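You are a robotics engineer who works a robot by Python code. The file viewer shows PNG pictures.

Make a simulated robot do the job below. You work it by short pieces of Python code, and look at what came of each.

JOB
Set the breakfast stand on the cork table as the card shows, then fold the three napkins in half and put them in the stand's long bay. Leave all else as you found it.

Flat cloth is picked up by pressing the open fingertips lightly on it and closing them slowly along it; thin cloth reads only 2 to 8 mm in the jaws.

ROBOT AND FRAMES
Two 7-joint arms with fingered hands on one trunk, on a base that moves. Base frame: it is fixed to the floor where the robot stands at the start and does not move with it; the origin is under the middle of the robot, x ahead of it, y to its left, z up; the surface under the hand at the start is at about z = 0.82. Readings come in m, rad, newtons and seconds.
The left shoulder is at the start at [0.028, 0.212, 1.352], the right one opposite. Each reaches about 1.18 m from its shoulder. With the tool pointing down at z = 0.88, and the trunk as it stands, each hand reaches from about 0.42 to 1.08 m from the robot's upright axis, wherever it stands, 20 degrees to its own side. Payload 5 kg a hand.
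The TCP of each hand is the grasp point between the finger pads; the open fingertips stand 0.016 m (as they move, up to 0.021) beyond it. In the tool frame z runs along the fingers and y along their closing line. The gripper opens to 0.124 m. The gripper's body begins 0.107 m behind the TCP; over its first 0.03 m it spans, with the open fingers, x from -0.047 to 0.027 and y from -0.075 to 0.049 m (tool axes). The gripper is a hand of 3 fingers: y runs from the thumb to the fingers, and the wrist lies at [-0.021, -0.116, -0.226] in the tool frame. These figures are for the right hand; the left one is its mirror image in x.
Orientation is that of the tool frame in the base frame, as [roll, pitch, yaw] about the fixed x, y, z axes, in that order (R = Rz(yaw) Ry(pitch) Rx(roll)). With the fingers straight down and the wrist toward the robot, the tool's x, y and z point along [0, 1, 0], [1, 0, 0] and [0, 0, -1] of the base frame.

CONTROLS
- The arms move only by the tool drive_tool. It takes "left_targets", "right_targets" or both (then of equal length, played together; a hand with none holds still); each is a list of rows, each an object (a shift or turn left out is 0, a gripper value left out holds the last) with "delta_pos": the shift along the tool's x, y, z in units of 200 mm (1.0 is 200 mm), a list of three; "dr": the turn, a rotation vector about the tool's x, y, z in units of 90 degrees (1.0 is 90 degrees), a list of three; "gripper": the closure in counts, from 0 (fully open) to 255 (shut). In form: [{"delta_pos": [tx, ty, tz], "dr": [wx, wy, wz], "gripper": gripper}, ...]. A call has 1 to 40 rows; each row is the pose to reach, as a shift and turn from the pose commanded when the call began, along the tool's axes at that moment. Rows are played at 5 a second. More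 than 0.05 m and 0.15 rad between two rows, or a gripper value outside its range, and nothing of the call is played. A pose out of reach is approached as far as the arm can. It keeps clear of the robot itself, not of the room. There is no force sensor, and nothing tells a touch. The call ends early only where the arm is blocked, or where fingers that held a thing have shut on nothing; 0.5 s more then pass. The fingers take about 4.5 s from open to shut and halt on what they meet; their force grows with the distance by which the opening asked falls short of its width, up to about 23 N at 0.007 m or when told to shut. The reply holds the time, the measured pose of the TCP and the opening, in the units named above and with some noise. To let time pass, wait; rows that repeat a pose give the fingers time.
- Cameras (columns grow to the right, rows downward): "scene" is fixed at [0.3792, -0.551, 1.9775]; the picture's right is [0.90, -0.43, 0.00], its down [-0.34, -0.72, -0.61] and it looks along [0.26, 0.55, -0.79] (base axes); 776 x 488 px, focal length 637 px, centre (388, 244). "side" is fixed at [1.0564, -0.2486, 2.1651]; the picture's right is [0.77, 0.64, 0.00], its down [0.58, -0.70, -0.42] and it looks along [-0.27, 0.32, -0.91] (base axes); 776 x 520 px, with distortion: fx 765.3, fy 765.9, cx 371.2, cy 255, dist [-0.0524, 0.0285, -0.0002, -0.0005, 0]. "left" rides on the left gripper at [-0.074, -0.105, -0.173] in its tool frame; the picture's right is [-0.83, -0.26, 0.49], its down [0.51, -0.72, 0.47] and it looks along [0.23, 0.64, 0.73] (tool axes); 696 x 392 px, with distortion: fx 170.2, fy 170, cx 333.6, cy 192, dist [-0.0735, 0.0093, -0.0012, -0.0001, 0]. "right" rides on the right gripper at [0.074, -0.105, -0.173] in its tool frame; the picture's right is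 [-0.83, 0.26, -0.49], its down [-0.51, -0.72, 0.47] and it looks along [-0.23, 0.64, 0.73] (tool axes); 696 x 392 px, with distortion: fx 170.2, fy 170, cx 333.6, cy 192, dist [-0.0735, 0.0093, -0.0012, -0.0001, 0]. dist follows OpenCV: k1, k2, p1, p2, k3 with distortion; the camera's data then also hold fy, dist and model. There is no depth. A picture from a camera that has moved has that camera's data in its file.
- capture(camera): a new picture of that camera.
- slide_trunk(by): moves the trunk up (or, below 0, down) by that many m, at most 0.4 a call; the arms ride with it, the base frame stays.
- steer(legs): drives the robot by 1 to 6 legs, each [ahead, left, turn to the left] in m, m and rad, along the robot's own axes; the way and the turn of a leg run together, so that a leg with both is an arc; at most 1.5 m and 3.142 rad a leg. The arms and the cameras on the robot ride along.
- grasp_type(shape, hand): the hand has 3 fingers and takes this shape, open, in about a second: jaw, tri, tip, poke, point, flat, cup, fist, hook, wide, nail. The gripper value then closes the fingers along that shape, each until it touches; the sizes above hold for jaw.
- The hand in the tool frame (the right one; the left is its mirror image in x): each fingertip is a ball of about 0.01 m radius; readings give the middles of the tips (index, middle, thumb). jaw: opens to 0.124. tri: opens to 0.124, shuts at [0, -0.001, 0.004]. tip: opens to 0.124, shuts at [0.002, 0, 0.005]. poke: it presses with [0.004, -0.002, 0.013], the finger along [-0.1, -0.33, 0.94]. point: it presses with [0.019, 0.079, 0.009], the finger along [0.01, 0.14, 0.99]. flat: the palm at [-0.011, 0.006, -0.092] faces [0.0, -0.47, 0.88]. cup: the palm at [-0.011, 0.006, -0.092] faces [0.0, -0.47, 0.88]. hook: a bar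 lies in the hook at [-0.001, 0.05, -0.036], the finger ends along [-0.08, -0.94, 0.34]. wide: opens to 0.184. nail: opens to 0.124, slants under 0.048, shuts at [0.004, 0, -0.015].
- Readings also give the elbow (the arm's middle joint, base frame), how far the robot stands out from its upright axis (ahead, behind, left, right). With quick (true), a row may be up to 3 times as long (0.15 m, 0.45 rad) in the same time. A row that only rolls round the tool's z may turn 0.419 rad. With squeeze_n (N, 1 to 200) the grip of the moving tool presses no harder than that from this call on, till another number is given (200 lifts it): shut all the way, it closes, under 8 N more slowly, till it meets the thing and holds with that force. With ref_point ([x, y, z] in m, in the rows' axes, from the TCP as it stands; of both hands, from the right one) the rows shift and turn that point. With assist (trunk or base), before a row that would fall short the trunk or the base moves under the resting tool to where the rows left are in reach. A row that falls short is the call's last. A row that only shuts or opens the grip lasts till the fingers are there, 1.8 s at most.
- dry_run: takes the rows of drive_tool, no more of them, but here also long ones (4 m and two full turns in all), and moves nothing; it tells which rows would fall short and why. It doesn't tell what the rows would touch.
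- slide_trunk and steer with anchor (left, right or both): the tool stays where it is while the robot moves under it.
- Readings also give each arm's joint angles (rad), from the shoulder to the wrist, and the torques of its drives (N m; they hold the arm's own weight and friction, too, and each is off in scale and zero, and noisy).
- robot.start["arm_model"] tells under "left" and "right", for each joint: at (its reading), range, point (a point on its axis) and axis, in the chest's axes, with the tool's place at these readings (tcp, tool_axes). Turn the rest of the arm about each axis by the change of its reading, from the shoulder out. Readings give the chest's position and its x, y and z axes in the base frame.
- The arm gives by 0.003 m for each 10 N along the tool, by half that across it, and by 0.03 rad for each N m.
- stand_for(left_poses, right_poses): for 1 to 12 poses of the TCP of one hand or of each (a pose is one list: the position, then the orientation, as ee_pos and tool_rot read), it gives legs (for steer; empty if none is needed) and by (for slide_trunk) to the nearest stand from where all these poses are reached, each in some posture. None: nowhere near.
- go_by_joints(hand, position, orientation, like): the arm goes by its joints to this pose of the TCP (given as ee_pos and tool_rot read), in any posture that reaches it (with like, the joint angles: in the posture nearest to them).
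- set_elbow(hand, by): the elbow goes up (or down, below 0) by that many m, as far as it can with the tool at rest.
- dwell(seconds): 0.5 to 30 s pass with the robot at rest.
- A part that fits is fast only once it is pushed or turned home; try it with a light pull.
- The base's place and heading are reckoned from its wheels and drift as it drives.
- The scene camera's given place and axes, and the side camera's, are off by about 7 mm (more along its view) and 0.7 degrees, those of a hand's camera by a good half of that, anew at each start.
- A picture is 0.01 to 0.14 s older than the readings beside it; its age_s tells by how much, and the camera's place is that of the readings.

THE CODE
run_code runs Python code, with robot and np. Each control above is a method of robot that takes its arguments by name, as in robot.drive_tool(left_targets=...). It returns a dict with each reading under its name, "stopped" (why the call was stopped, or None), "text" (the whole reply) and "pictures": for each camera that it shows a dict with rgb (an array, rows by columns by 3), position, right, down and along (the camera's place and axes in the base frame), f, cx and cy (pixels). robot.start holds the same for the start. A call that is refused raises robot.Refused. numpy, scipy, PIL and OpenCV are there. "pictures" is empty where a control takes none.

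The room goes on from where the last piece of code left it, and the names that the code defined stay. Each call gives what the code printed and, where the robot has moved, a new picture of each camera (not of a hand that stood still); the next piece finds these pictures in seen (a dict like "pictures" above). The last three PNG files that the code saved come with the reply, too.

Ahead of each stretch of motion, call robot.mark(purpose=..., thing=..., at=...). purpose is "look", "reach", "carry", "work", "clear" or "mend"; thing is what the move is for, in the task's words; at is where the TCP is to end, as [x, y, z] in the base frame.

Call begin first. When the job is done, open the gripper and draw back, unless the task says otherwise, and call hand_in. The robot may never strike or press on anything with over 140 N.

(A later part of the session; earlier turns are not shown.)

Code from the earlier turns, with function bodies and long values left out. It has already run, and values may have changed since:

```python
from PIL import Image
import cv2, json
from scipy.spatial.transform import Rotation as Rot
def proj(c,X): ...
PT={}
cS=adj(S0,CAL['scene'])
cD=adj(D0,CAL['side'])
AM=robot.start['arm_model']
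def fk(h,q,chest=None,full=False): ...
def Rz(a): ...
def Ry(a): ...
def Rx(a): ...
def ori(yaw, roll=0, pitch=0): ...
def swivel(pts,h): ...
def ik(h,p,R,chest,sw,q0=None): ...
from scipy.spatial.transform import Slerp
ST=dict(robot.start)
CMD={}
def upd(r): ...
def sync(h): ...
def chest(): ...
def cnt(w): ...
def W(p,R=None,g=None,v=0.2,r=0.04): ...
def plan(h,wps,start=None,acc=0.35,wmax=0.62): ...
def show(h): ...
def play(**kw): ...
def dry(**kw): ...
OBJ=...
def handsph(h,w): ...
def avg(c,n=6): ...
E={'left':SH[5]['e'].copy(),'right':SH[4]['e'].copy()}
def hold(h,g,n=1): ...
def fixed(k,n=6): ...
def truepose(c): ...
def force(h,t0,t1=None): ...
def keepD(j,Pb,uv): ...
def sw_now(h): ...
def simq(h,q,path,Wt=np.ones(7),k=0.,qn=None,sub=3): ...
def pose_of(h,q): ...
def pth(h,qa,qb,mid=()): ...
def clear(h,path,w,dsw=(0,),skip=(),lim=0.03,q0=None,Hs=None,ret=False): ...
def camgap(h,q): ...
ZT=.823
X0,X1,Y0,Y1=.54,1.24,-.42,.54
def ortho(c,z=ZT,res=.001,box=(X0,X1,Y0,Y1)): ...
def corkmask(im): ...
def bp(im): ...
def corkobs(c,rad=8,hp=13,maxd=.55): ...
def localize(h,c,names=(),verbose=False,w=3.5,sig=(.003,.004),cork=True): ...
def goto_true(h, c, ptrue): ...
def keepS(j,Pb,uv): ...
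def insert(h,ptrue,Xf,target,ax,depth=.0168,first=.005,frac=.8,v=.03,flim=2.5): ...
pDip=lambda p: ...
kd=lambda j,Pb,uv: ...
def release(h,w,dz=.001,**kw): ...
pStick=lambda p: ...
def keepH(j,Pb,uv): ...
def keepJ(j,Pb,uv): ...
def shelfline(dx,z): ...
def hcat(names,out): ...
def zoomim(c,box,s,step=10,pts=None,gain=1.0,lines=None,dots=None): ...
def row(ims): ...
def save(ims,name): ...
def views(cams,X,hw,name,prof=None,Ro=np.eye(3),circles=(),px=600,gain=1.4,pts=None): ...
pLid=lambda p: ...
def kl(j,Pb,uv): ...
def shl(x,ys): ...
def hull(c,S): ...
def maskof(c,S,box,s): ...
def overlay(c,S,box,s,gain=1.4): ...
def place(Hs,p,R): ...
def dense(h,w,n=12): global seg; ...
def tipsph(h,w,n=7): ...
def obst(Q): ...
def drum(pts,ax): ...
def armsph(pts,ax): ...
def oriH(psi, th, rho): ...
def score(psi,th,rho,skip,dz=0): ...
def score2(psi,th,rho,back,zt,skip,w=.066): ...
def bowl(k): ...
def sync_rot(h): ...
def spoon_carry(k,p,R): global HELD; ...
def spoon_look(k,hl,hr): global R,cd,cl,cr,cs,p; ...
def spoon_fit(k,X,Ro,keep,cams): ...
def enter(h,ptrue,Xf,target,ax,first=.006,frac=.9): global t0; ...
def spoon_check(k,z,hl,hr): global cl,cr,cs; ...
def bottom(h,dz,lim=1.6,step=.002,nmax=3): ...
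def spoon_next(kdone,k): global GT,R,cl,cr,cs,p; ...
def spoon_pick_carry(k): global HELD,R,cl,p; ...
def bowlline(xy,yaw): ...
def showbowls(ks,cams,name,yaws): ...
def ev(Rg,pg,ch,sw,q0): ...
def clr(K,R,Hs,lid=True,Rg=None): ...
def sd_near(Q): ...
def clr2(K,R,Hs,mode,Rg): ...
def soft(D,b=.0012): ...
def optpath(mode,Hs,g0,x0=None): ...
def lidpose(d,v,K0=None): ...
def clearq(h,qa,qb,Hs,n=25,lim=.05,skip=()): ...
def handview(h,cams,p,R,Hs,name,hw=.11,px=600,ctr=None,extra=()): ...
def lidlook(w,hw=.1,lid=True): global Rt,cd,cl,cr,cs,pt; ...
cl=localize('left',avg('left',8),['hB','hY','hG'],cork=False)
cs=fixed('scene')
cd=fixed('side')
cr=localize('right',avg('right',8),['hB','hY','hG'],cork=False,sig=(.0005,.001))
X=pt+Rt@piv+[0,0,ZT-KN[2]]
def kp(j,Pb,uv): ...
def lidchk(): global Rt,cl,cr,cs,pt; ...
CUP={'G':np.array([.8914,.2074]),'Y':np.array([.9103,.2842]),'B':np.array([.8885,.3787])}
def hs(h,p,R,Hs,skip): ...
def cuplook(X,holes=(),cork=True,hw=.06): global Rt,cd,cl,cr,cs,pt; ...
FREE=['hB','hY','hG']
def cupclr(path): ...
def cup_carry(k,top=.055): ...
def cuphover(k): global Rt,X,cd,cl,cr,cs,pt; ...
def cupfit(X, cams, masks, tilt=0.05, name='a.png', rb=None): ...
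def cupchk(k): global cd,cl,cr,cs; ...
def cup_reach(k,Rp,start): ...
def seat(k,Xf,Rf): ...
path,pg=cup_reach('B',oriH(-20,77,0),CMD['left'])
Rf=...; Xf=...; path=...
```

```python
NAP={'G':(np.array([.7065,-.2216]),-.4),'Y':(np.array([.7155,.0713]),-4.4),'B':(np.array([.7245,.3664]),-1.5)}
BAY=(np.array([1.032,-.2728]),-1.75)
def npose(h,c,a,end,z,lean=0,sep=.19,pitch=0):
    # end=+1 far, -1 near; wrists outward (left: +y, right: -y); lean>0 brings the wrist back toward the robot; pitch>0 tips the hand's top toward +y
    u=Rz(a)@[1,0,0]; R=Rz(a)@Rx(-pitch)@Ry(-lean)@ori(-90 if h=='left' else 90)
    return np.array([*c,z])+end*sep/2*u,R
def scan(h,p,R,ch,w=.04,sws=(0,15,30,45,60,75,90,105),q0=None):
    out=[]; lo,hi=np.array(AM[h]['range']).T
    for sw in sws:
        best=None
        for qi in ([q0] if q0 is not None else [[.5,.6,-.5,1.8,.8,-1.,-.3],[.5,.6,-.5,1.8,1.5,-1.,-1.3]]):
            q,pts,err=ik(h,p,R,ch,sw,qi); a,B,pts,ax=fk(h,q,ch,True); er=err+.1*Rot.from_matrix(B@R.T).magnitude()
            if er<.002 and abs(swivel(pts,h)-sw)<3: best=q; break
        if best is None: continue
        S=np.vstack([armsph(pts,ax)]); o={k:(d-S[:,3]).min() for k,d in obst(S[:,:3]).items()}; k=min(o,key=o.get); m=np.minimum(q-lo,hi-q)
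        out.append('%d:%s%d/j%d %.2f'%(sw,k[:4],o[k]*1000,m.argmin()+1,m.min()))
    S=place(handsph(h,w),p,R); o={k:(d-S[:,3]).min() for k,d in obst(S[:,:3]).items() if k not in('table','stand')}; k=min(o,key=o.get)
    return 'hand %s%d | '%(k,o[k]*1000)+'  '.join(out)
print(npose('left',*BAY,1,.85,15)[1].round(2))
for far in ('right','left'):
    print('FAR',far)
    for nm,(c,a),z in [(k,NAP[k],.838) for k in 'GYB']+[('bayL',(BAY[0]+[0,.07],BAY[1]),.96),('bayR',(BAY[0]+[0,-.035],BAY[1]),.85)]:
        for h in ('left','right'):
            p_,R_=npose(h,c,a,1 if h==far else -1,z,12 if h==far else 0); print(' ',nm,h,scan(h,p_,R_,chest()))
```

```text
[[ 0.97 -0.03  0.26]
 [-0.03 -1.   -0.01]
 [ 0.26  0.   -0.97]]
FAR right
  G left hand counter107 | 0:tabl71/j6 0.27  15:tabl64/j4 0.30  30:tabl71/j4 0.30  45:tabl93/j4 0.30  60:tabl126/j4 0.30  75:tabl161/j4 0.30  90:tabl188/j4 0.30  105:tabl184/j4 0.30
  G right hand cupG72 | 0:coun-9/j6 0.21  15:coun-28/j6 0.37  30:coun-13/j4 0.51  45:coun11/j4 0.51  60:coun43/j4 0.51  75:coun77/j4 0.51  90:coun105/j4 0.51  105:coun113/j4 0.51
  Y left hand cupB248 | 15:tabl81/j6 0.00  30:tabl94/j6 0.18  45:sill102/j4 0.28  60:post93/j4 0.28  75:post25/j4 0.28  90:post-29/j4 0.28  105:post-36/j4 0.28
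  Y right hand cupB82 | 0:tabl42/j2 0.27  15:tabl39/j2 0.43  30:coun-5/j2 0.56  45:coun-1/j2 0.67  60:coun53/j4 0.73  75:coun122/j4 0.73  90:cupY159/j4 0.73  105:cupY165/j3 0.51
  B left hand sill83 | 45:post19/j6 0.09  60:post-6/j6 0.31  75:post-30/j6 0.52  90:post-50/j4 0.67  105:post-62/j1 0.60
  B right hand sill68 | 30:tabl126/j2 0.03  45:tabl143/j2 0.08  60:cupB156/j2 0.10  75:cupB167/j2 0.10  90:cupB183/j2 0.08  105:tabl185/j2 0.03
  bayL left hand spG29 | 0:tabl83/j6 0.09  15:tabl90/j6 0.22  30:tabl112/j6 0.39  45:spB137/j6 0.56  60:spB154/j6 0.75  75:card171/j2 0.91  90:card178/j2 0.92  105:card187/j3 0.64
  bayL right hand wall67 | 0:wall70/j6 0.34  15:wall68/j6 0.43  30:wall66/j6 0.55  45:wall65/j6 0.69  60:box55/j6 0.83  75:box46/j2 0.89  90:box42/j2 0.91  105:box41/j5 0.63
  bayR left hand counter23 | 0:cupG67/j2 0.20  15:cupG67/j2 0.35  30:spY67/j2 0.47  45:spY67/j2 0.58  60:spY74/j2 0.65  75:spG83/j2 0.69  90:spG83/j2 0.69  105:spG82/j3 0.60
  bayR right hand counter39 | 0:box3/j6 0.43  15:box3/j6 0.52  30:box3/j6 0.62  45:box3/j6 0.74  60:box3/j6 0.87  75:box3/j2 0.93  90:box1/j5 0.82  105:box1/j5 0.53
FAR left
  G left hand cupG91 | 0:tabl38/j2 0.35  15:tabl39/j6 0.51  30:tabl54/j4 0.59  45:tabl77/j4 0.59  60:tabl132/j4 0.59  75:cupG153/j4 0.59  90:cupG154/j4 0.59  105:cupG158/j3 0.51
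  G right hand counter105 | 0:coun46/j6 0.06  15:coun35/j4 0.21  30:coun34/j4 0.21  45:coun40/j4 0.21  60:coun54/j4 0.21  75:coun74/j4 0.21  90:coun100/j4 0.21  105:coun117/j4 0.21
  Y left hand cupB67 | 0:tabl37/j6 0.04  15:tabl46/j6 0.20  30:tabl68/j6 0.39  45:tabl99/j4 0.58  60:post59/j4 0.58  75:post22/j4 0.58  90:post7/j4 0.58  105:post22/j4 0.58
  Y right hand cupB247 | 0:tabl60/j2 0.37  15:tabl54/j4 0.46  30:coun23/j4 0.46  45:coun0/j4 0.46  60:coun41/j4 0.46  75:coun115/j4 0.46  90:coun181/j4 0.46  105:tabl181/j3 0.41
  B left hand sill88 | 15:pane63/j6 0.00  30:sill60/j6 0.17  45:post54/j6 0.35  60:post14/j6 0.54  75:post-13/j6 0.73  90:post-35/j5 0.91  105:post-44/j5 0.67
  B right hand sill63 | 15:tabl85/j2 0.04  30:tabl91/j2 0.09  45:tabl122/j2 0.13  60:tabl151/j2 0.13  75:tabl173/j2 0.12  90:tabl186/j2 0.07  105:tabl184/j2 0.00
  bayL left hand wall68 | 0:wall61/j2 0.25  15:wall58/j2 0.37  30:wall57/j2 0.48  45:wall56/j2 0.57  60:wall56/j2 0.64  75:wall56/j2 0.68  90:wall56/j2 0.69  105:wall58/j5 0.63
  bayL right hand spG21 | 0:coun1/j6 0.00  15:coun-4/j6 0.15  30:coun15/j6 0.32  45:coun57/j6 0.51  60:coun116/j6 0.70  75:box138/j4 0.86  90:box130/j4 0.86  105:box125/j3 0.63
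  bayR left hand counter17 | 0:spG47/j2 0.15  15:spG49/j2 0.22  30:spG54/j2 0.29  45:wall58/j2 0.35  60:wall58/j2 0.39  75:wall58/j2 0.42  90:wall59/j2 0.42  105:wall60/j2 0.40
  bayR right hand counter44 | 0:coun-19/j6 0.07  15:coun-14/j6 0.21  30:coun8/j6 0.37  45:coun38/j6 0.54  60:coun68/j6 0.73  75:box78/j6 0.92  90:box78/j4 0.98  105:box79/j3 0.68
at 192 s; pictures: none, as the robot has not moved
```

```python
def bodyS(h,q,w,ch=None):
    p,R,pts,ax=fk(h,q,ch or chest(),True); return place(handsph(h,w),p+E[h][:3],R),armsph(pts,ax),pts
def clear2(pl,pr,w=.05,ql=None,qr=None,lim=.03,skip=('table',),label=''):
    N=max(len(pl),len(pr)); P={'left':list(pl)+[pl[-1]]*(N-len(pl)),'right':list(pr)+[pr[-1]]*(N-len(pr))}
    Q={h:np.array(simq(h,q if q is not None else ST[h+'_joint angles'],P[h])) for h,q in(('left',ql),('right',qr))}; best={}; sw={'left':[],'right':[]}
    for i in range(N):
        B={h:bodyS(h,Q[h][i],w) for h in Q}
        for h in Q:
            sw[h].append(swivel(B[h][2],h))
            for part,S in(('hand',B[h][0]),('arm',B[h][1])):
                for k,d in obst(S[:,:3]).items():
                    if part=='hand' and k in skip: continue
                    best[h[0]+part+':'+k]=min(best.get(h[0]+part+':'+k,(9,)),(round(float((d-S[:,3]).min()),3),i))
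        for a,na in((0,'hand'),(1,'arm')):
            for b,nb in((0,'hand'),(1,'arm')):
                A_,B_=B['left'][a],B['right'][b]; d=(np.linalg.norm(A_[:,None,:3]-B_[None,:,:3],axis=2)-A_[:,None,3]-B_[None,:,3]).min()
                best['l'+na+'-r'+nb]=min(best.get('l'+na+'-r'+nb,(9,)),(round(float(d),3),i))
    s=label+' rows %d'%N
    for h in Q:
        lo,hi=np.array(AM[h]['range']).T; m=np.minimum(Q[h]-lo,hi-Q[h]).min(0); s+=' | %s sw %d..%d end %d lim %.2f(j%d)'%(h[0],min(sw[h]),max(sw[h]),sw[h][-1],m.min(),m.argmin()+1)
    print(s,[(k,)+v for k,v in sorted(best.items(),key=lambda kv:kv[1]) if v[0]<lim]); return Q['left'][-1],Q['right'][-1]
for k in 'GYB':
    pl_,Rl_=npose('left',*NAP[k],1,.838); pr_,Rr_=npose('right',*NAP[k],-1,.838)
    for sl,sr in ((30,60),(45,60),(45,90),(60,75)):
        ql,_,_=ik('left',pl_,Rl_,chest(),sl,[.5,.6,-.5,1.8,.8,-1.,-.3]); qr,_,_=ik('right',pr_,Rr_,chest(),sr,[.5,.6,-.5,1.8,.8,-1.,-.3])
        clear2([(pl_,Rl_,None)],[(pr_,Rr_,None)],ql=ql,qr=qr,lim=.05,label=k)
    print(ql.round(2),qr.round(2))
```

```text
G rows 1 | l sw 30..30 end 30 lim 0.54(j6) | r sw 59..59 end 59 lim 0.21(j4) []
G rows 1 | l sw 44..44 end 44 lim 0.70(j4) | r sw 59..59 end 59 lim 0.21(j4) []
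G rows 1 | l sw 44..44 end 44 lim 0.70(j4) | r sw 89..89 end 89 lim 0.21(j4) []
G rows 1 | l sw 59..59 end 59 lim 0.70(j4) | r sw 74..74 end 74 lim 0.21(j4) []
[ 0.99  0.51 -1.17  1.81  1.19 -1.09 -0.52] [ 0.7   1.   -1.13  2.31  1.09 -0.94 -0.47]
Y rows 1 | l sw 30..30 end 30 lim 0.25(j6) | r sw 59..59 end 59 lim 0.46(j4) [('larm-rhand', 0.031, 0), ('rarm:counter', 0.042, 0)]
Y rows 1 | l sw 45..45 end 45 lim 0.45(j6) | r sw 59..59 end 59 lim 0.46(j4) [('rarm:counter', 0.042, 0)]
Y rows 1 | l sw 45..45 end 45 lim 0.45(j6) | r sw 89..89 end 89 lim 0.46(j4) []
Y rows 1 | l sw 60..60 end 60 lim 0.66(j6) | r sw 74..74 end 74 lim 0.46(j4) []
[ 0.63  0.81 -0.61  1.82  1.45 -1.35 -1.09] [ 1.27  0.34 -1.74  2.05  0.74 -0.9   0.37]
B rows 1 | l sw 30..30 end 30 lim 0.04(j6) | r sw 59..59 end 59 lim 0.13(j2) [('larm-rhand', -0.029, 0), ('larm-rarm', 0.048, 0)]
B rows 1 | l sw 45..45 end 45 lim 0.21(j6) | r sw 59..59 end 59 lim 0.13(j2) [('larm-rhand', 0.006, 0)]
B rows 1 | l sw 45..45 end 45 lim 0.21(j6) | r sw 89..89 end 89 lim 0.07(j2) [('larm-rhand', 0.006, 0)]
B rows 1 | l sw 60..60 end 60 lim 0.39(j6) | r sw 75..75 end 75 lim 0.12(j2) [('larm:post', 0.026, 0), ('larm:pane', 0.043, 0), ('larm-rhand', 0.044, 0)]
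[ 0.47  0.91 -0.16  1.44  1.57 -1.62 -1.58] [ 1.32 -0.29 -1.77  1.38  0.95 -0.81  0.28]
at 192 s; pictures: none, as the robot has not moved
```

```python
sync('right'); E['left']=np.array([.0015,-.003,.0045,.001,-.004,-.001])
def told(h,pr): return pr[0]-E[h][:3],pr[1]
def resample(path,N):
    return path+[path[-1]]*(N-len(path))
SEP=.19
def hover(k,z): return told('left',npose('left',*NAP[k],1,z,sep=SEP)),told('right',npose('right',*NAP[k],-1,z,sep=SEP))
(hl,hr)=hover('G',.89); p0,R0=CMD['left']; p0=p0+[0,0,.0015]
pl_=plan('left',[W([p0[0]-.003,p0[1],.912],v=.12,r=.012),W([.85,-.01,.95],ori(22),v=.2,r=.04),W(hl[0]+[0,.02,.04],ori(-70),v=.21,r=.03),W(*hl,v=.2)],start=(p0,R0))
pr_=plan('right',[W([.8,-.29,.965],ori(72),v=.22,r=.05),W(*hr,g=cnt(.05),v=.22)])
print(len(pl_),len(pr_)); ql,qr=clear2(pl_,pr_,lim=.05,label='to G')
def pair(poses,v=.15,r=.03,start=None,g=None,acc=.3):
    # poses: list of (centre xy, angle, z, lean of left, pitch); both hands stay in step
    st=start or (CMD['left'],CMD['right']); vs=v if np.ndim(v) else [v]*len(poses); rs=r if np.ndim(r) else [r]*len(poses); gs=g if isinstance(g,list) else [g]*len(poses)
    L=[told('left',npose('left',c,a,1,z,ln,SEP,pi)) for c,a,z,ln,pi in poses]; R_=[told('right',npose('right',c,a,-1,z,0,SEP,pi)) for c,a,z,ln,pi in poses]
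    pl=plan('left',[W(p,R,g=gg,v=vv,r=rr) for (p,R),vv,rr,gg in zip(L,vs,rs,gs)],start=st[0],acc=acc)
    # the right hand follows the left one's timing
    K=np.array([st[0][0]]+[p for p,_ in L]); D=np.array([st[1][0]-st[0][0]]+[b[0]-a[0] for a,b in zip(L,R_)]); sl=Slerp(np.arange(len(K)),Rot.from_matrix([st[1][1]]+[b[1] for b in R_]))
    u=np.linspace(0,len(K)-1,400*len(K)); X=np.stack([np.interp(u,np.arange(len(K)),K[:,j]) for j in range(3)],1); pr=[]; j0=0
    for p,R,gg in pl:
        j=j0+np.linalg.norm(X[j0:j0+700]-p,axis=1).argmin(); j0=j; pr.append((p+np.array([np.interp(u[j],np.arange(len(K)),D[:,k]) for k in range(3)]),sl(u[j]).as_matrix(),gg))
    pr[-1]=(R_[-1][0],R_[-1][1],pr[-1][2]); return pl,pr
c,a=NAP['G']
A=pair([(c,a,.838,0,0)],start=(hl,hr)); ql,qr=clear2(*A,ql=ql,qr=qr,lim=.05,label='down')
B=pair([(c,a,.995,0,0),(BAY[0]+[0,.02],BAY[1],.995,10,0),(BAY[0]+[0,.075],BAY[1],.95,10,0),(BAY[0]+[0,-.033],BAY[1],.853,10,0)],start=(A[0][-1][:2],A[1][-1][:2])); ql,qr=clear2(*B,w=.01,ql=ql,qr=qr,lim=.05,label='bay',skip=('table','stand'))
print(ql.round(2),qr.round(2)); dry(left=pl_,right=resample(pr_,len(pl_)))
```

```text
23 13
to G rows 23 | l sw 37..56 end 56 lim 0.14(j6) | r sw 56..67 end 67 lim 0.14(j4) [('lhand:cupB', -0.002, 0), ('lhand:spB', 0.011, 0), ('lhand:cupY', 0.019, 0), ('lhand:stand', 0.02, 0), ('lhand:rack', 0.032, 0), ('lhand:cupG', 0.048, 13)]
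down rows 5 | l sw 56..56 end 56 lim 0.64(j4) | r sw 67..67 end 67 lim 0.14(j4) []
bay rows 25 | l sw 49..56 end 49 lim 0.36(j2) | r sw 55..67 end 59 lim 0.04(j4) [('rhand:spG', 0.025, 19), ('lhand:counter', 0.027, 24), ('rhand:cupG', 0.045, 19)]
[ 1.3  -0.05 -0.99  0.63  1.36 -1.05 -1.27] [ 0.93  0.69 -0.81  1.52  1.48 -1.29 -1.05]
every row is in reach
left fingertips at the last pose, as now bent (base frame): [[0.798, -0.246, 0.881], [0.812, -0.216, 0.956], [0.799, -0.186, 0.883]]
right fingertips at the last pose, as now bent (base frame): [[0.608, -0.184, 0.884], [0.631, -0.184, 0.884], [0.615, -0.273, 0.885]]
at 192 s; pictures: scene, side
```

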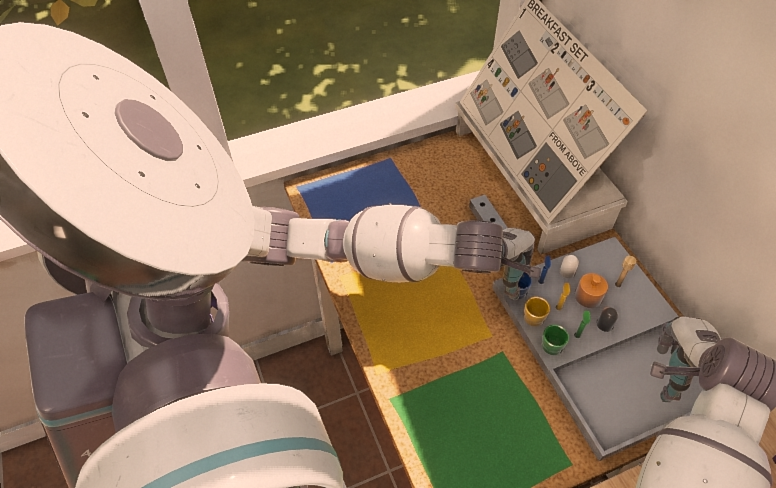

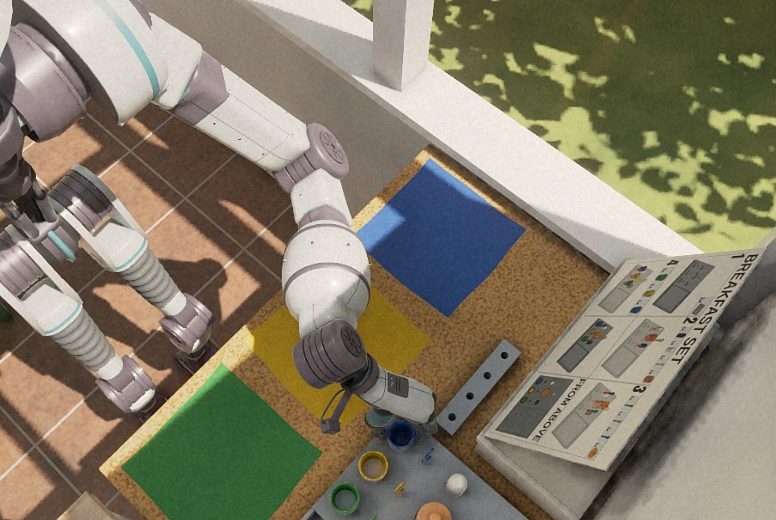

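```python
robot.mark(purpose='clear',thing='blue cup',at=[.917,.006,.912])
release('left',.06,dz=.0015)
robot.mark(purpose='reach',thing='green napkin',at=[.80,-.219,.836])
r=play(left=pl_,right=pr_,squeeze_n=200)
if not r['stopped']:
    r=upd(robot.grasp_type(shape='jaw',hand='left')); show('left')
print(sw_now('left'),sw_now('right'),ST['left_fingertips'],ST['right_fingertips'])
def both():
    global cl,cr,cs,cd
    cl=localize('left',avg('left',8),[],cork=True); cr=localize('right',avg('right',8),[],cork=True); cs=fixed('scene'); cd=fixed('side')
    for h,c in(('left',cl),('right',cr)): print(h,'true',truepose(c)[0].round(4),'true-cmd',(truepose(c)[0]-CMD[h][0]).round(4))
both()
```

```text
left pos [0.9201 0.0064 0.8746] err mm [-0.4  0.5 -0.4] rot err [-0.001  0.004 -0.004] w 0.0594 elbow [0.478, 0.2701, 0.953] q [0.592, 0.469, -0.625, 1.993, 0.014, -1.667, 1.426] t 193.8
left pos [ 0.799  -0.2188  0.8863] err mm [-1.   0.5  0.8] rot err [ 0.002  0.004 -0.003] w 0.0596 elbow [0.601, 0.2729, 1.0379] q [0.962, 0.496, -1.052, 1.878, 1.183, -1.22, -0.497] t 198.9
right pos [ 0.6155 -0.2277  0.8894] err mm [-0.1 -0.5 -0.6] rot err [-0.002 -0.002  0.003] w 0.05 elbow [0.42, -0.7292, 1.0809] q [0.572, 0.963, -0.864, 2.377, 1.157, -1.122, -0.494] t 198.9
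left pos [ 0.7993 -0.2186  0.8863] err mm [-0.7  0.7  0.8] rot err [ 0.002  0.004 -0.002] w 0.1112 elbow [0.601, 0.2729, 1.0379] q [0.962, 0.497, -1.052, 1.878, 1.183, -1.22, -0.496] t 199.8
55.26824004745414 67.47320762187854 [[-0.0083, 0.0715, 0.0034], [0.0166, 0.0641, 0.0051], [0.0002, -0.0709, 0.0024]] [[0.0078, 0.0351, 0.0058], [-0.0156, 0.0353, 0.0046], [-0.0009, -0.0358, 0.0034]]
left e [ 0.0004 -0.0015  0.0023  0.0005 -0.0057  0.0005] holes 0 [] cork 30 0.08
right e [-0.0046  0.0047  0.0015  0.0069  0.0002 -0.007 ] holes 0 [] cork 17 0.08
left true [ 0.7999 -0.2195  0.8889] true-cmd [-0.0001 -0.0002  0.0034]
right true [ 0.6119 -0.223   0.8906] true-cmd [-0.0037  0.0042  0.0006]
at 216 s; pictures: scene, right, left, side
```

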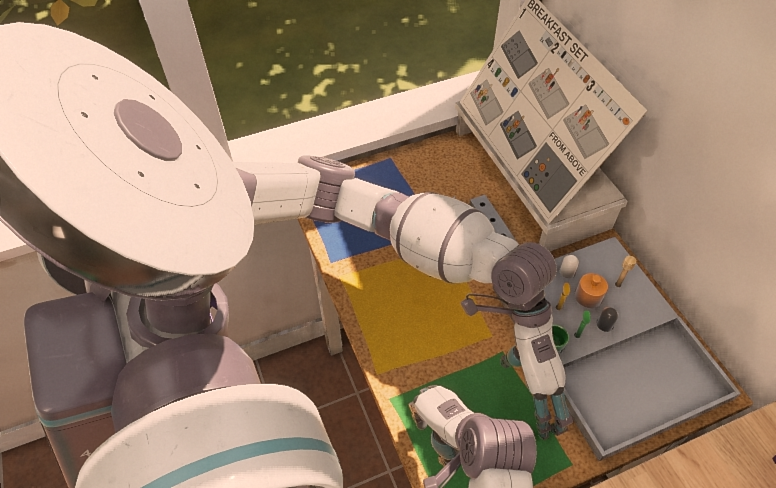

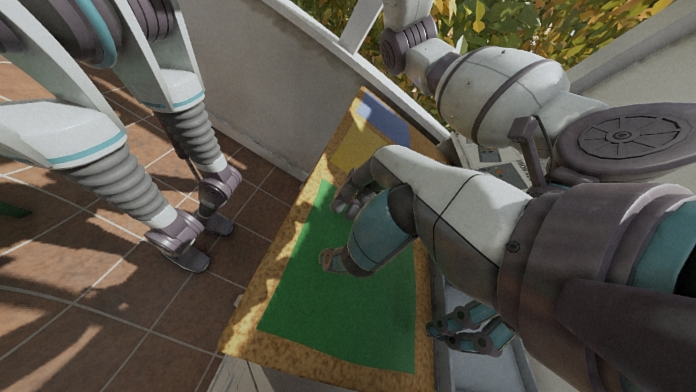

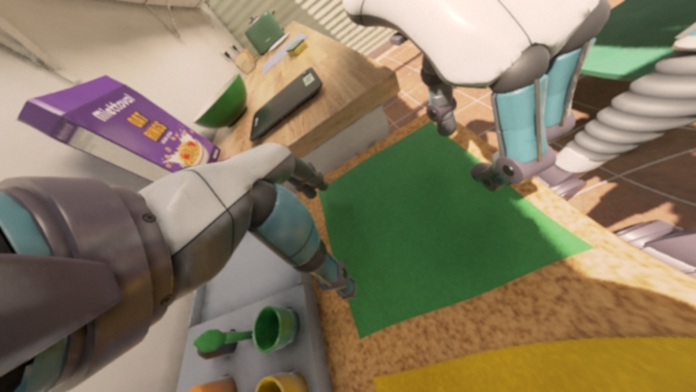

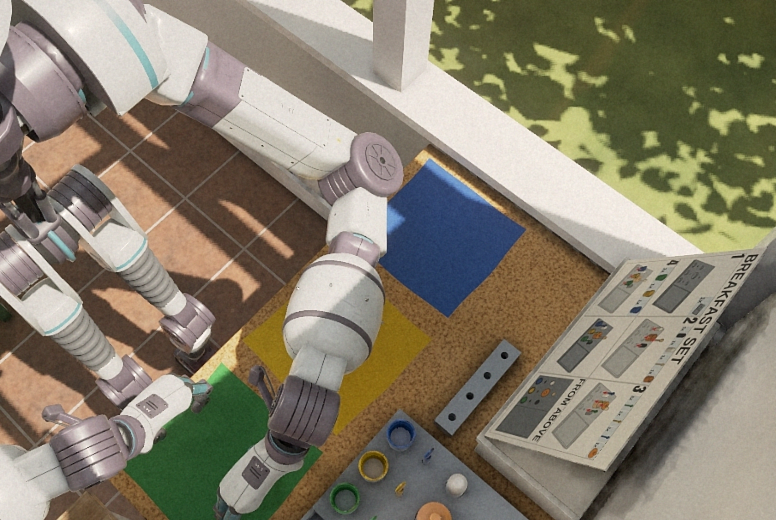

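```python
def topview(cams,box,name,res=.0007,z=ZT+.001,polys=(),pts=()):
    ims=[]
    for c in cams:
        o=np.ascontiguousarray((255*(np.clip(ortho(c,z,res,box),0,255)/255.)**.8).astype(np.uint8)); px=lambda P_:np.c_[(box[3]-np.array(P_)[:,1])/res,(box[1]-np.array(P_)[:,0])/res].round().astype(np.int32)
        for x in np.arange(np.ceil(box[0]/.05)*.05,box[1],.05):
            cv2.putText(o,'%.2f'%x,(0,int((box[1]-x)/res)+4),0,.35,(255,255,255))
            for y in np.arange(np.ceil(box[2]/.05)*.05,box[3],.05): cv2.circle(o,tuple(px([[x,y]])[0]),1,(255,255,255),-1)
        for y in np.arange(np.ceil(box[2]/.05)*.05,box[3],.05): cv2.putText(o,'%.2f'%y,(int((box[3]-y)/res)-14,10),0,.35,(255,255,255))
        for P_ in polys: cv2.polylines(o,[px(P_)],True,(255,0,255),1)
        for P_ in pts: cv2.drawMarker(o,tuple(px([P_])[0]),(255,0,0),0,8)
        ims.append(o)
    Image.fromarray(np.hstack(ims)).save(name)
def sq(c,a,hx=.125,hy=.125): return [np.array([*c,0])+Rz(a)@[sx*hx,sy*hy,0] for sx,sy in((1,1),(1,-1),(-1,-1),(-1,1))]
topview([cl,cr,cs],(.54,.88,-.39,-.06),'a.png',polys=[sq(*NAP['G'])],pts=[truepose(cl)[0],truepose(cr)[0]])
topview([cS,cD,cs],(.54,.89,-.09,.52),'b.png',res=.001,polys=[sq(*NAP['Y']),sq(*NAP['B'])])
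print(ST['left_gripper_width'])
```

```text
0.1112
at 216 s; pictures: a.png, b.png
```

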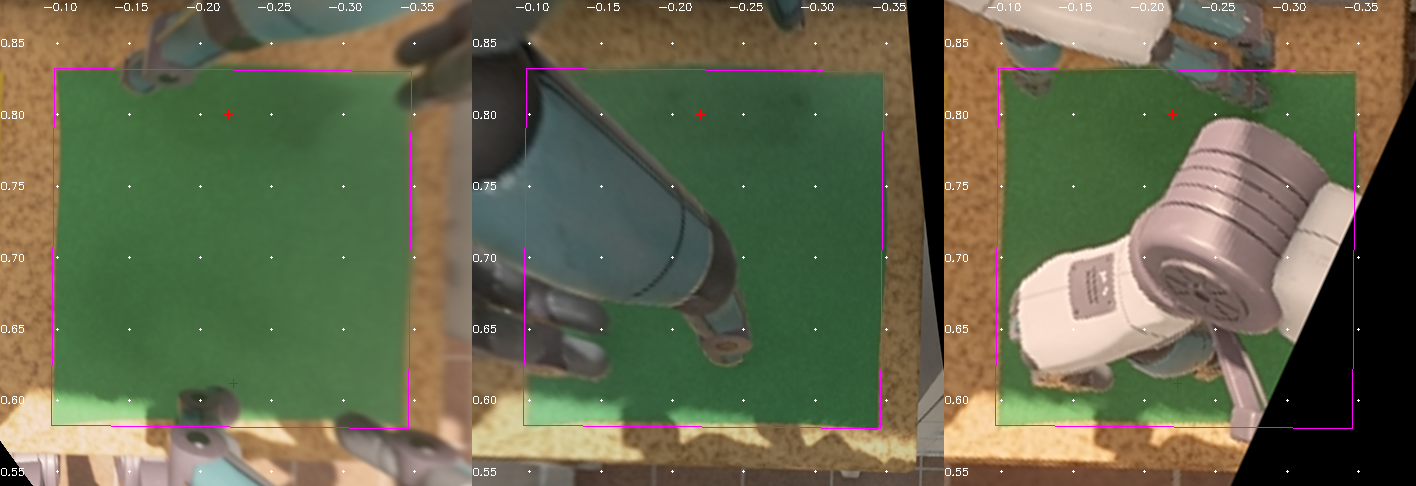

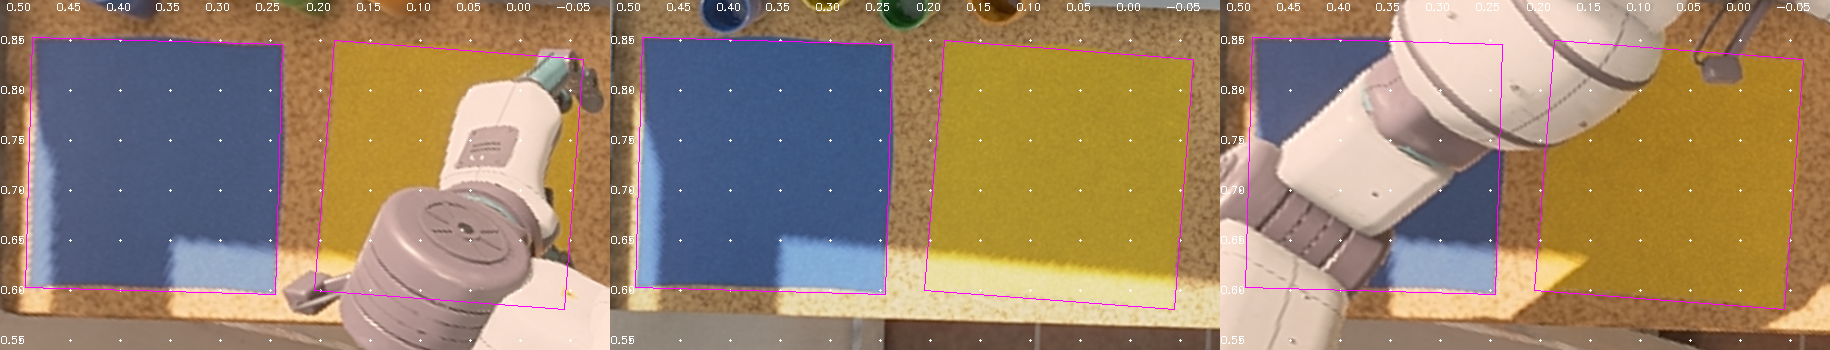

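```python
NAP['G']=(np.array([.7065,-.2228]),-.9)
E['left'][:3]=[-.0001,-.0005,.003]; E['right'][:3]=[-.0037,.0042,.0009]
WN=.05
def gpose(k,z):
    c,a=NAP[k]; return told('left',npose('left',c,a,1,z,0,SEP,1.)),told('right',npose('right',c,a,-1,z,0,SEP,-.7))
def both_to(L,R_,v,g=None,**kw):
    pl=plan('left',[W(*L,g=g,v=v)]); pr=plan('right',[W(*R_,g=g,v=v)]); return play(left=pl,right=pr,**kw)
robot.mark(purpose='reach',thing='green napkin',at=[.80,-.224,.834])
L,R_=gpose('G',.846); r=both_to(L,R_,.018,cnt(WN))
T0={h:ST[h+'_joint torques'] for h in('left','right')}; print(ST['left_fingertips'],ST['right_fingertips'])
if abs(ST['left_gripper_width']-WN)<.004:
    L,R_=gpose('G',.837); r=both_to(L,R_,.02)
    for h in T0: print(h,force(h,T0[h]),ST[h+'_fingertips'])
```

```text
left pos [ 0.8011 -0.2231  0.8436] err mm [-0.5  0.7  0.6] rot err [ 0.001  0.004 -0.   ] w 0.0503 elbow [0.588, 0.2681, 1.023] q [0.916, 0.485, -1.066, 1.817, 1.173, -1.155, -0.569] t 219.6
right pos [ 0.6156 -0.2263  0.8439] err mm [ 0.4 -0.8 -1.2] rot err [0.005 0.002 0.005] w 0.05 elbow [0.4061, -0.7249, 1.069] q [0.517, 0.951, -0.892, 2.306, 1.122, -1.042, -0.56] t 219.6
[[-0.0073, 0.0349, 0.0047], [0.015, 0.0352, 0.0044], [0.0, -0.0363, 0.0037]] [[0.0078, 0.0351, 0.0058], [-0.0156, 0.0353, 0.0046], [-0.0009, -0.0358, 0.0034]]
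left pos [ 0.8002 -0.2237  0.8361] err mm [-1.4  0.1  2.1] rot err [ 0.002  0.004 -0.   ] w 0.0503 elbow [0.5861, 0.2659, 1.0211] q [0.909, 0.482, -1.072, 1.805, 1.168, -1.147, -0.578] t 220.5
right pos [ 0.6148 -0.2257  0.8377] err mm [-0.4 -0.2  1.6] rot err [ 0.002 -0.     0.005] w 0.0503 elbow [0.405, -0.723, 1.0669] q [0.511, 0.946, -0.897, 2.297, 1.114, -1.038, -0.565] t 220.5
left [0.2 0.4 3.1] [[-0.0073, 0.0349, 0.0047], [0.015, 0.0352, 0.0044], [0.0001, -0.0355, 0.0026]]
right [ 1.  -1.2  7.2] [[0.0078, 0.0351, 0.0058], [-0.0156, 0.0353, 0.0046], [-0.0013, -0.0356, 0.0041]]
at 221 s; pictures: scene, right, left, side
```

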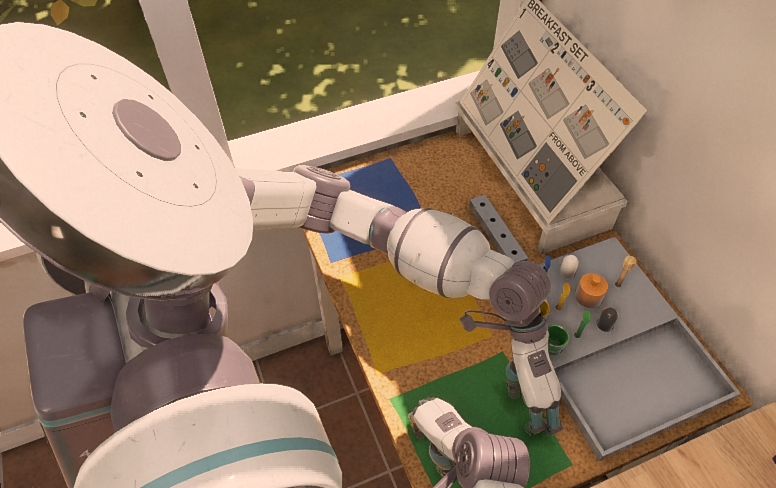

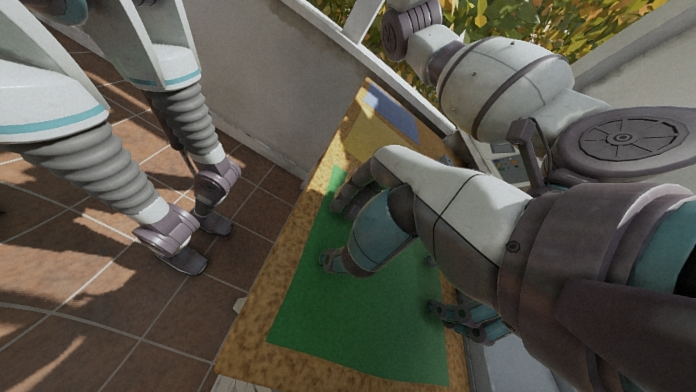

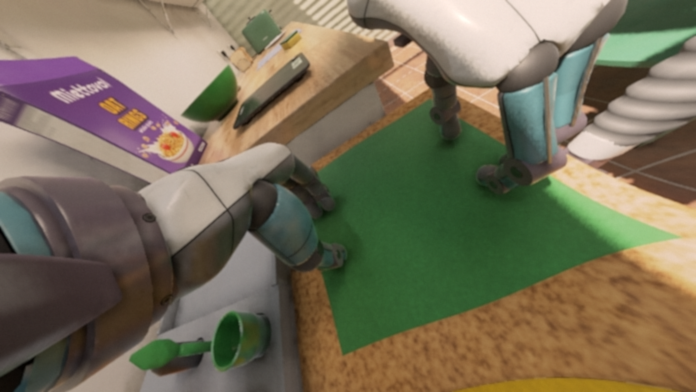

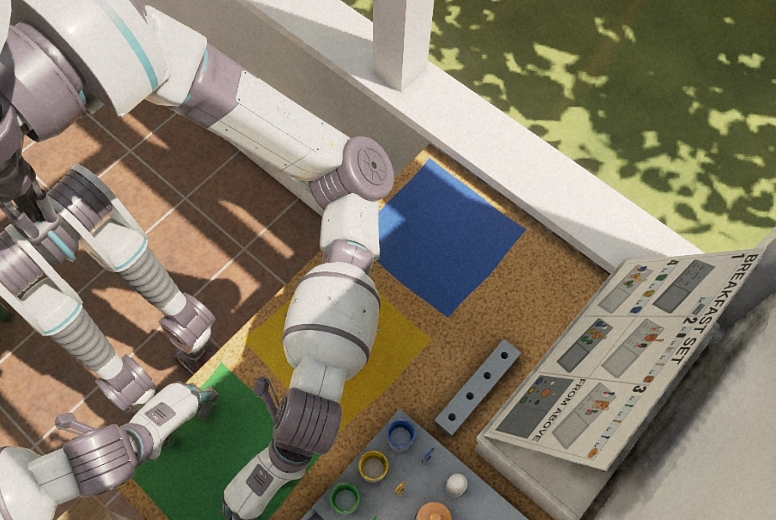

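```python
def slow_close(n=11):
    gs=[int(round(g)) for g in np.linspace(cnt(WN),255,n+1)[1:]]+[255]
    return play(left=[(*CMD['left'],g) for g in gs],right=[(*CMD['right'],g) for g in gs],squeeze_n=14)
robot.mark(purpose='work',thing='green napkin',at=[.80,-.224,.834])
r=slow_close()
for h in T0: print(h,force(h,T0[h]),ST[h+'_fingertips'])
both()
def napviews(name,ctr,hw=(.2,.2,.2,.2),px=480):
    ims=[]
    for c,w in zip((cl,cr,cs,cd),hw):
        uv=proj(c,np.array(ctr))[0]; k=int(w*c['f']/np.linalg.norm(np.array(ctr)-c['position']))+1; b=(int(uv[0])-k,int(uv[1])-k,int(uv[0])+k,int(uv[1])+k)
        ims.append(np.array(Image.fromarray((255*(np.clip(c['rgb'],0,255)/255.)**.7).astype(np.uint8)).crop(b).resize((px,px),Image.BICUBIC)))
    Image.fromarray(np.vstack([np.hstack(ims[:2]),np.hstack(ims[2:])])).save(name)
napviews('a.png',[.7065,-.2228,.83],px=700)
```

```text
left pos [ 0.8004 -0.2229  0.8361] err mm [-1.2  0.9  2.1] rot err [ 0.001  0.004 -0.   ] w 0.0041 elbow [0.586, 0.2668, 1.0209] q [0.909, 0.483, -1.07, 1.805, 1.169, -1.147, -0.579] t 226.5
right pos [ 0.6152 -0.2255  0.8363] err mm [-0.   0.   0.2] rot err [ 0.007 -0.     0.005] w 0.0038 elbow [0.404, -0.7231, 1.0671] q [0.51, 0.948, -0.897, 2.293, 1.117, -1.031, -0.571] t 226.5
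left [-0.7  1.4  3.1] [[-0.008, 0.0092, 0.0039], [0.0158, 0.0092, 0.0026], [-0.0003, -0.0036, 0.0013]]
right [0.6 1.9 2.1] [[0.0088, 0.0112, 0.004], [-0.0148, 0.0102, 0.0043], [-0.0001, -0.0074, 0.0025]]
left e [ 0.0002 -0.0015  0.0029  0.0004 -0.0071  0.    ] holes 0 [] cork 22 0.12
right e [-0.0051  0.0045  0.0022  0.0047  0.0022 -0.0062] holes 0 [] cork 8 0.09
left true [ 0.8009 -0.2236  0.8388] true-cmd [-0.0007  0.0002  0.0048]
right true [ 0.6109 -0.2209  0.8383] true-cmd [-0.0043  0.0047  0.0022]
at 227 s; pictures: scene, right, left, side, a.png
```

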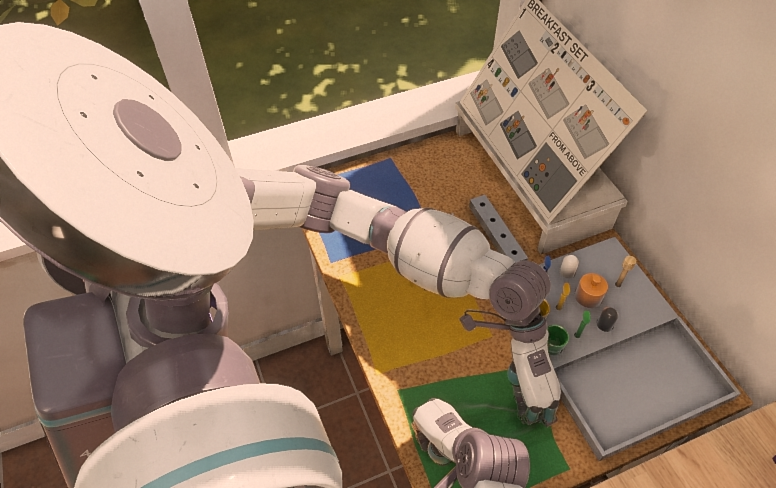

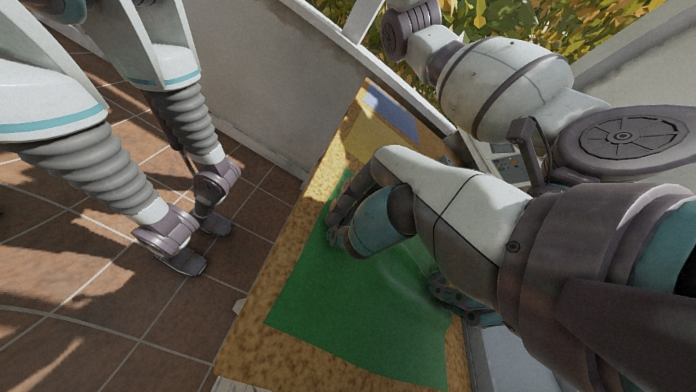

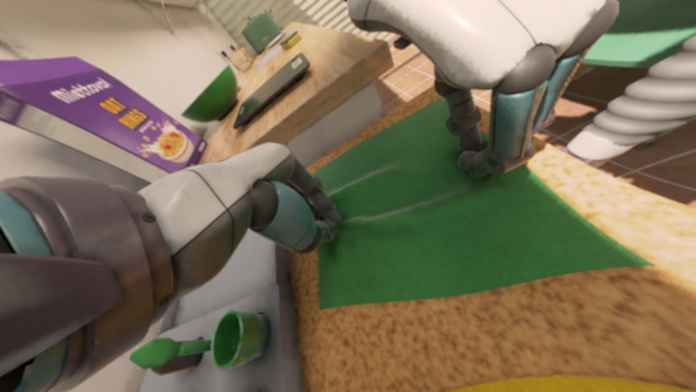

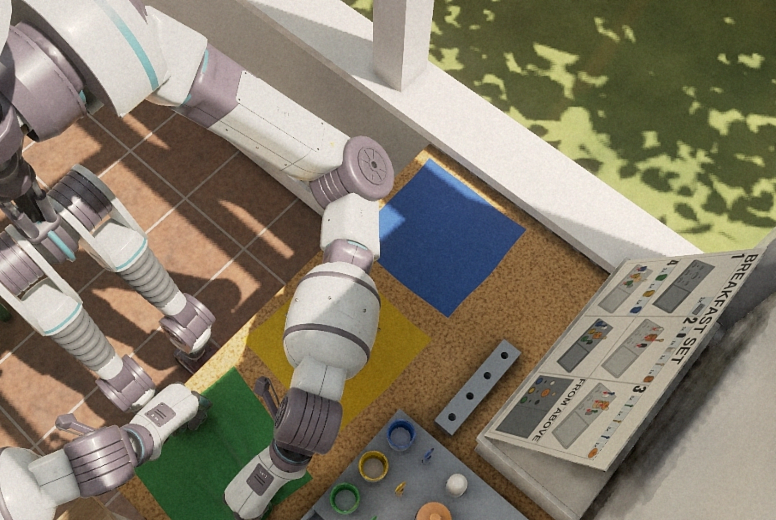

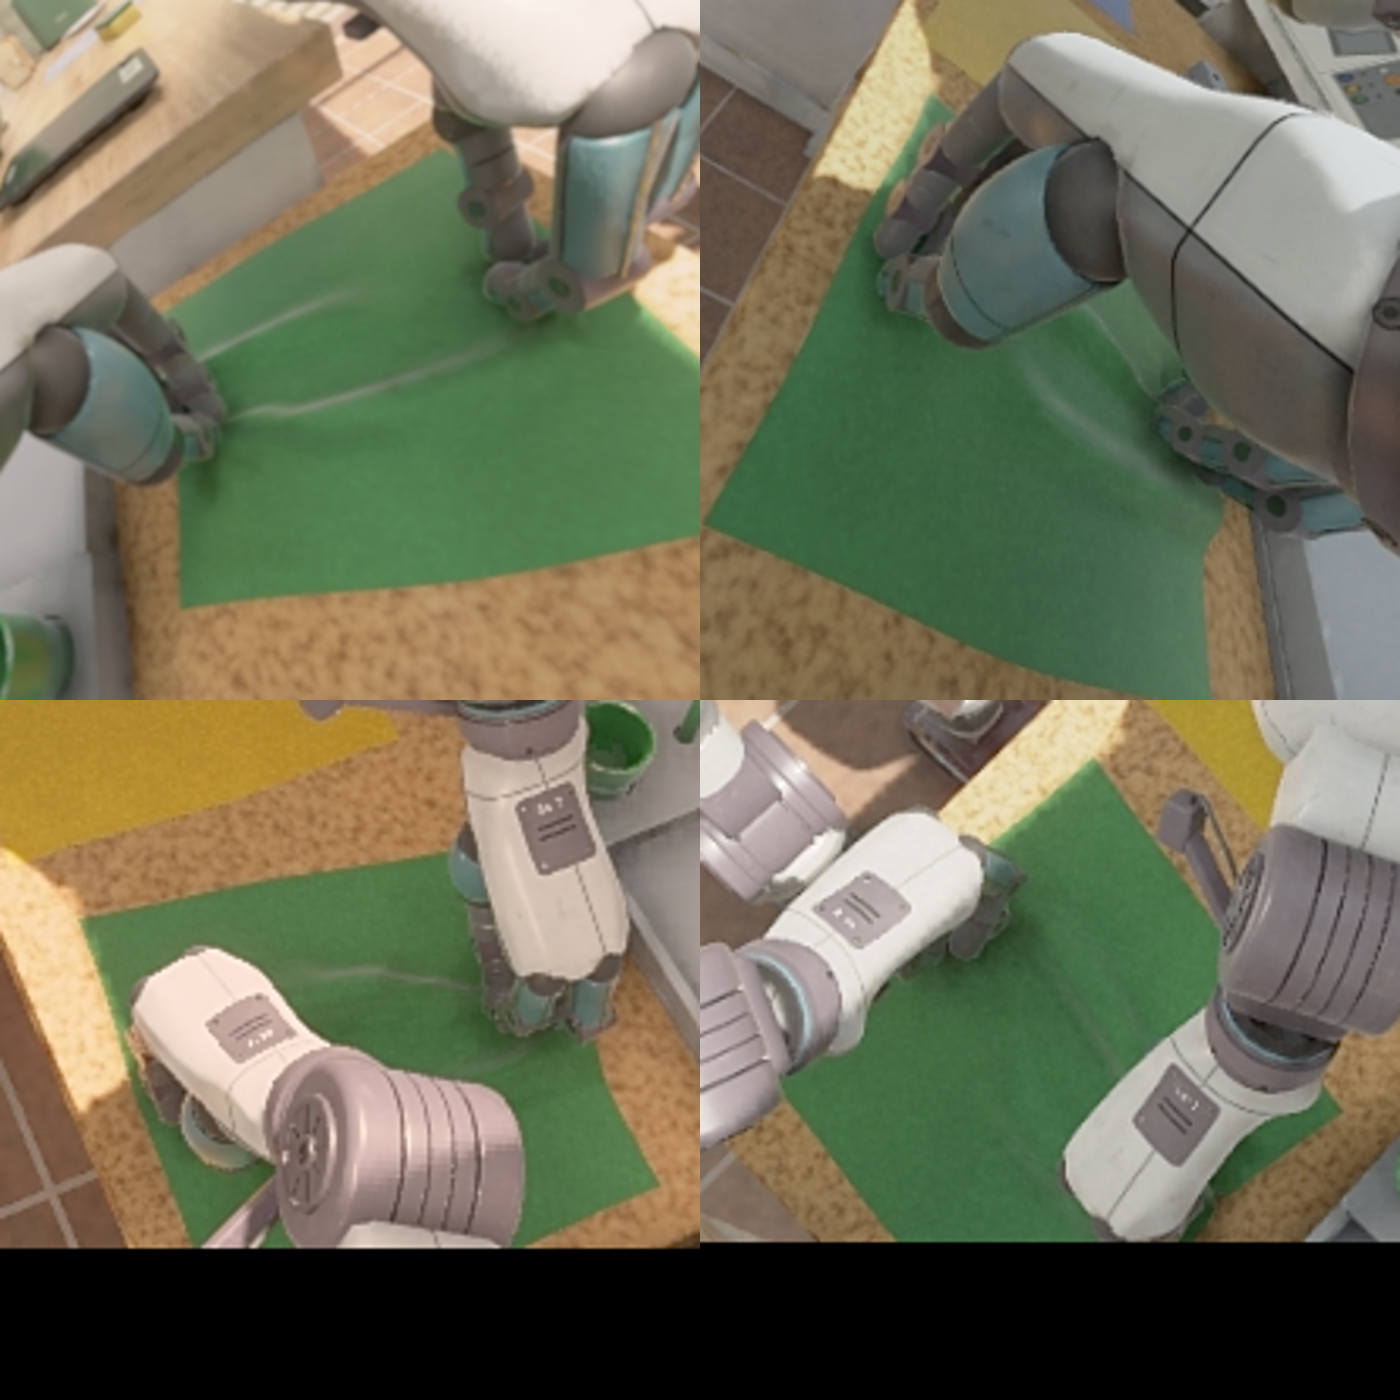

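```python
topview([cl,cr,cs,cd],(.54,.88,-.39,-.06),'a.png',polys=[sq(*NAP['G'])],pts=[truepose(cl)[0],truepose(cr)[0]])
pL,RL=truepose(cl); pR,RR=truepose(cr)
views([cl,cr,cs],pL+[0,0,-.005],.05,'b.png'); views([cl,cr,cd],pR+[0,0,-.005],.05,'c.png')
```

```text
at 227 s; pictures: a.png, b.png, c.png
```

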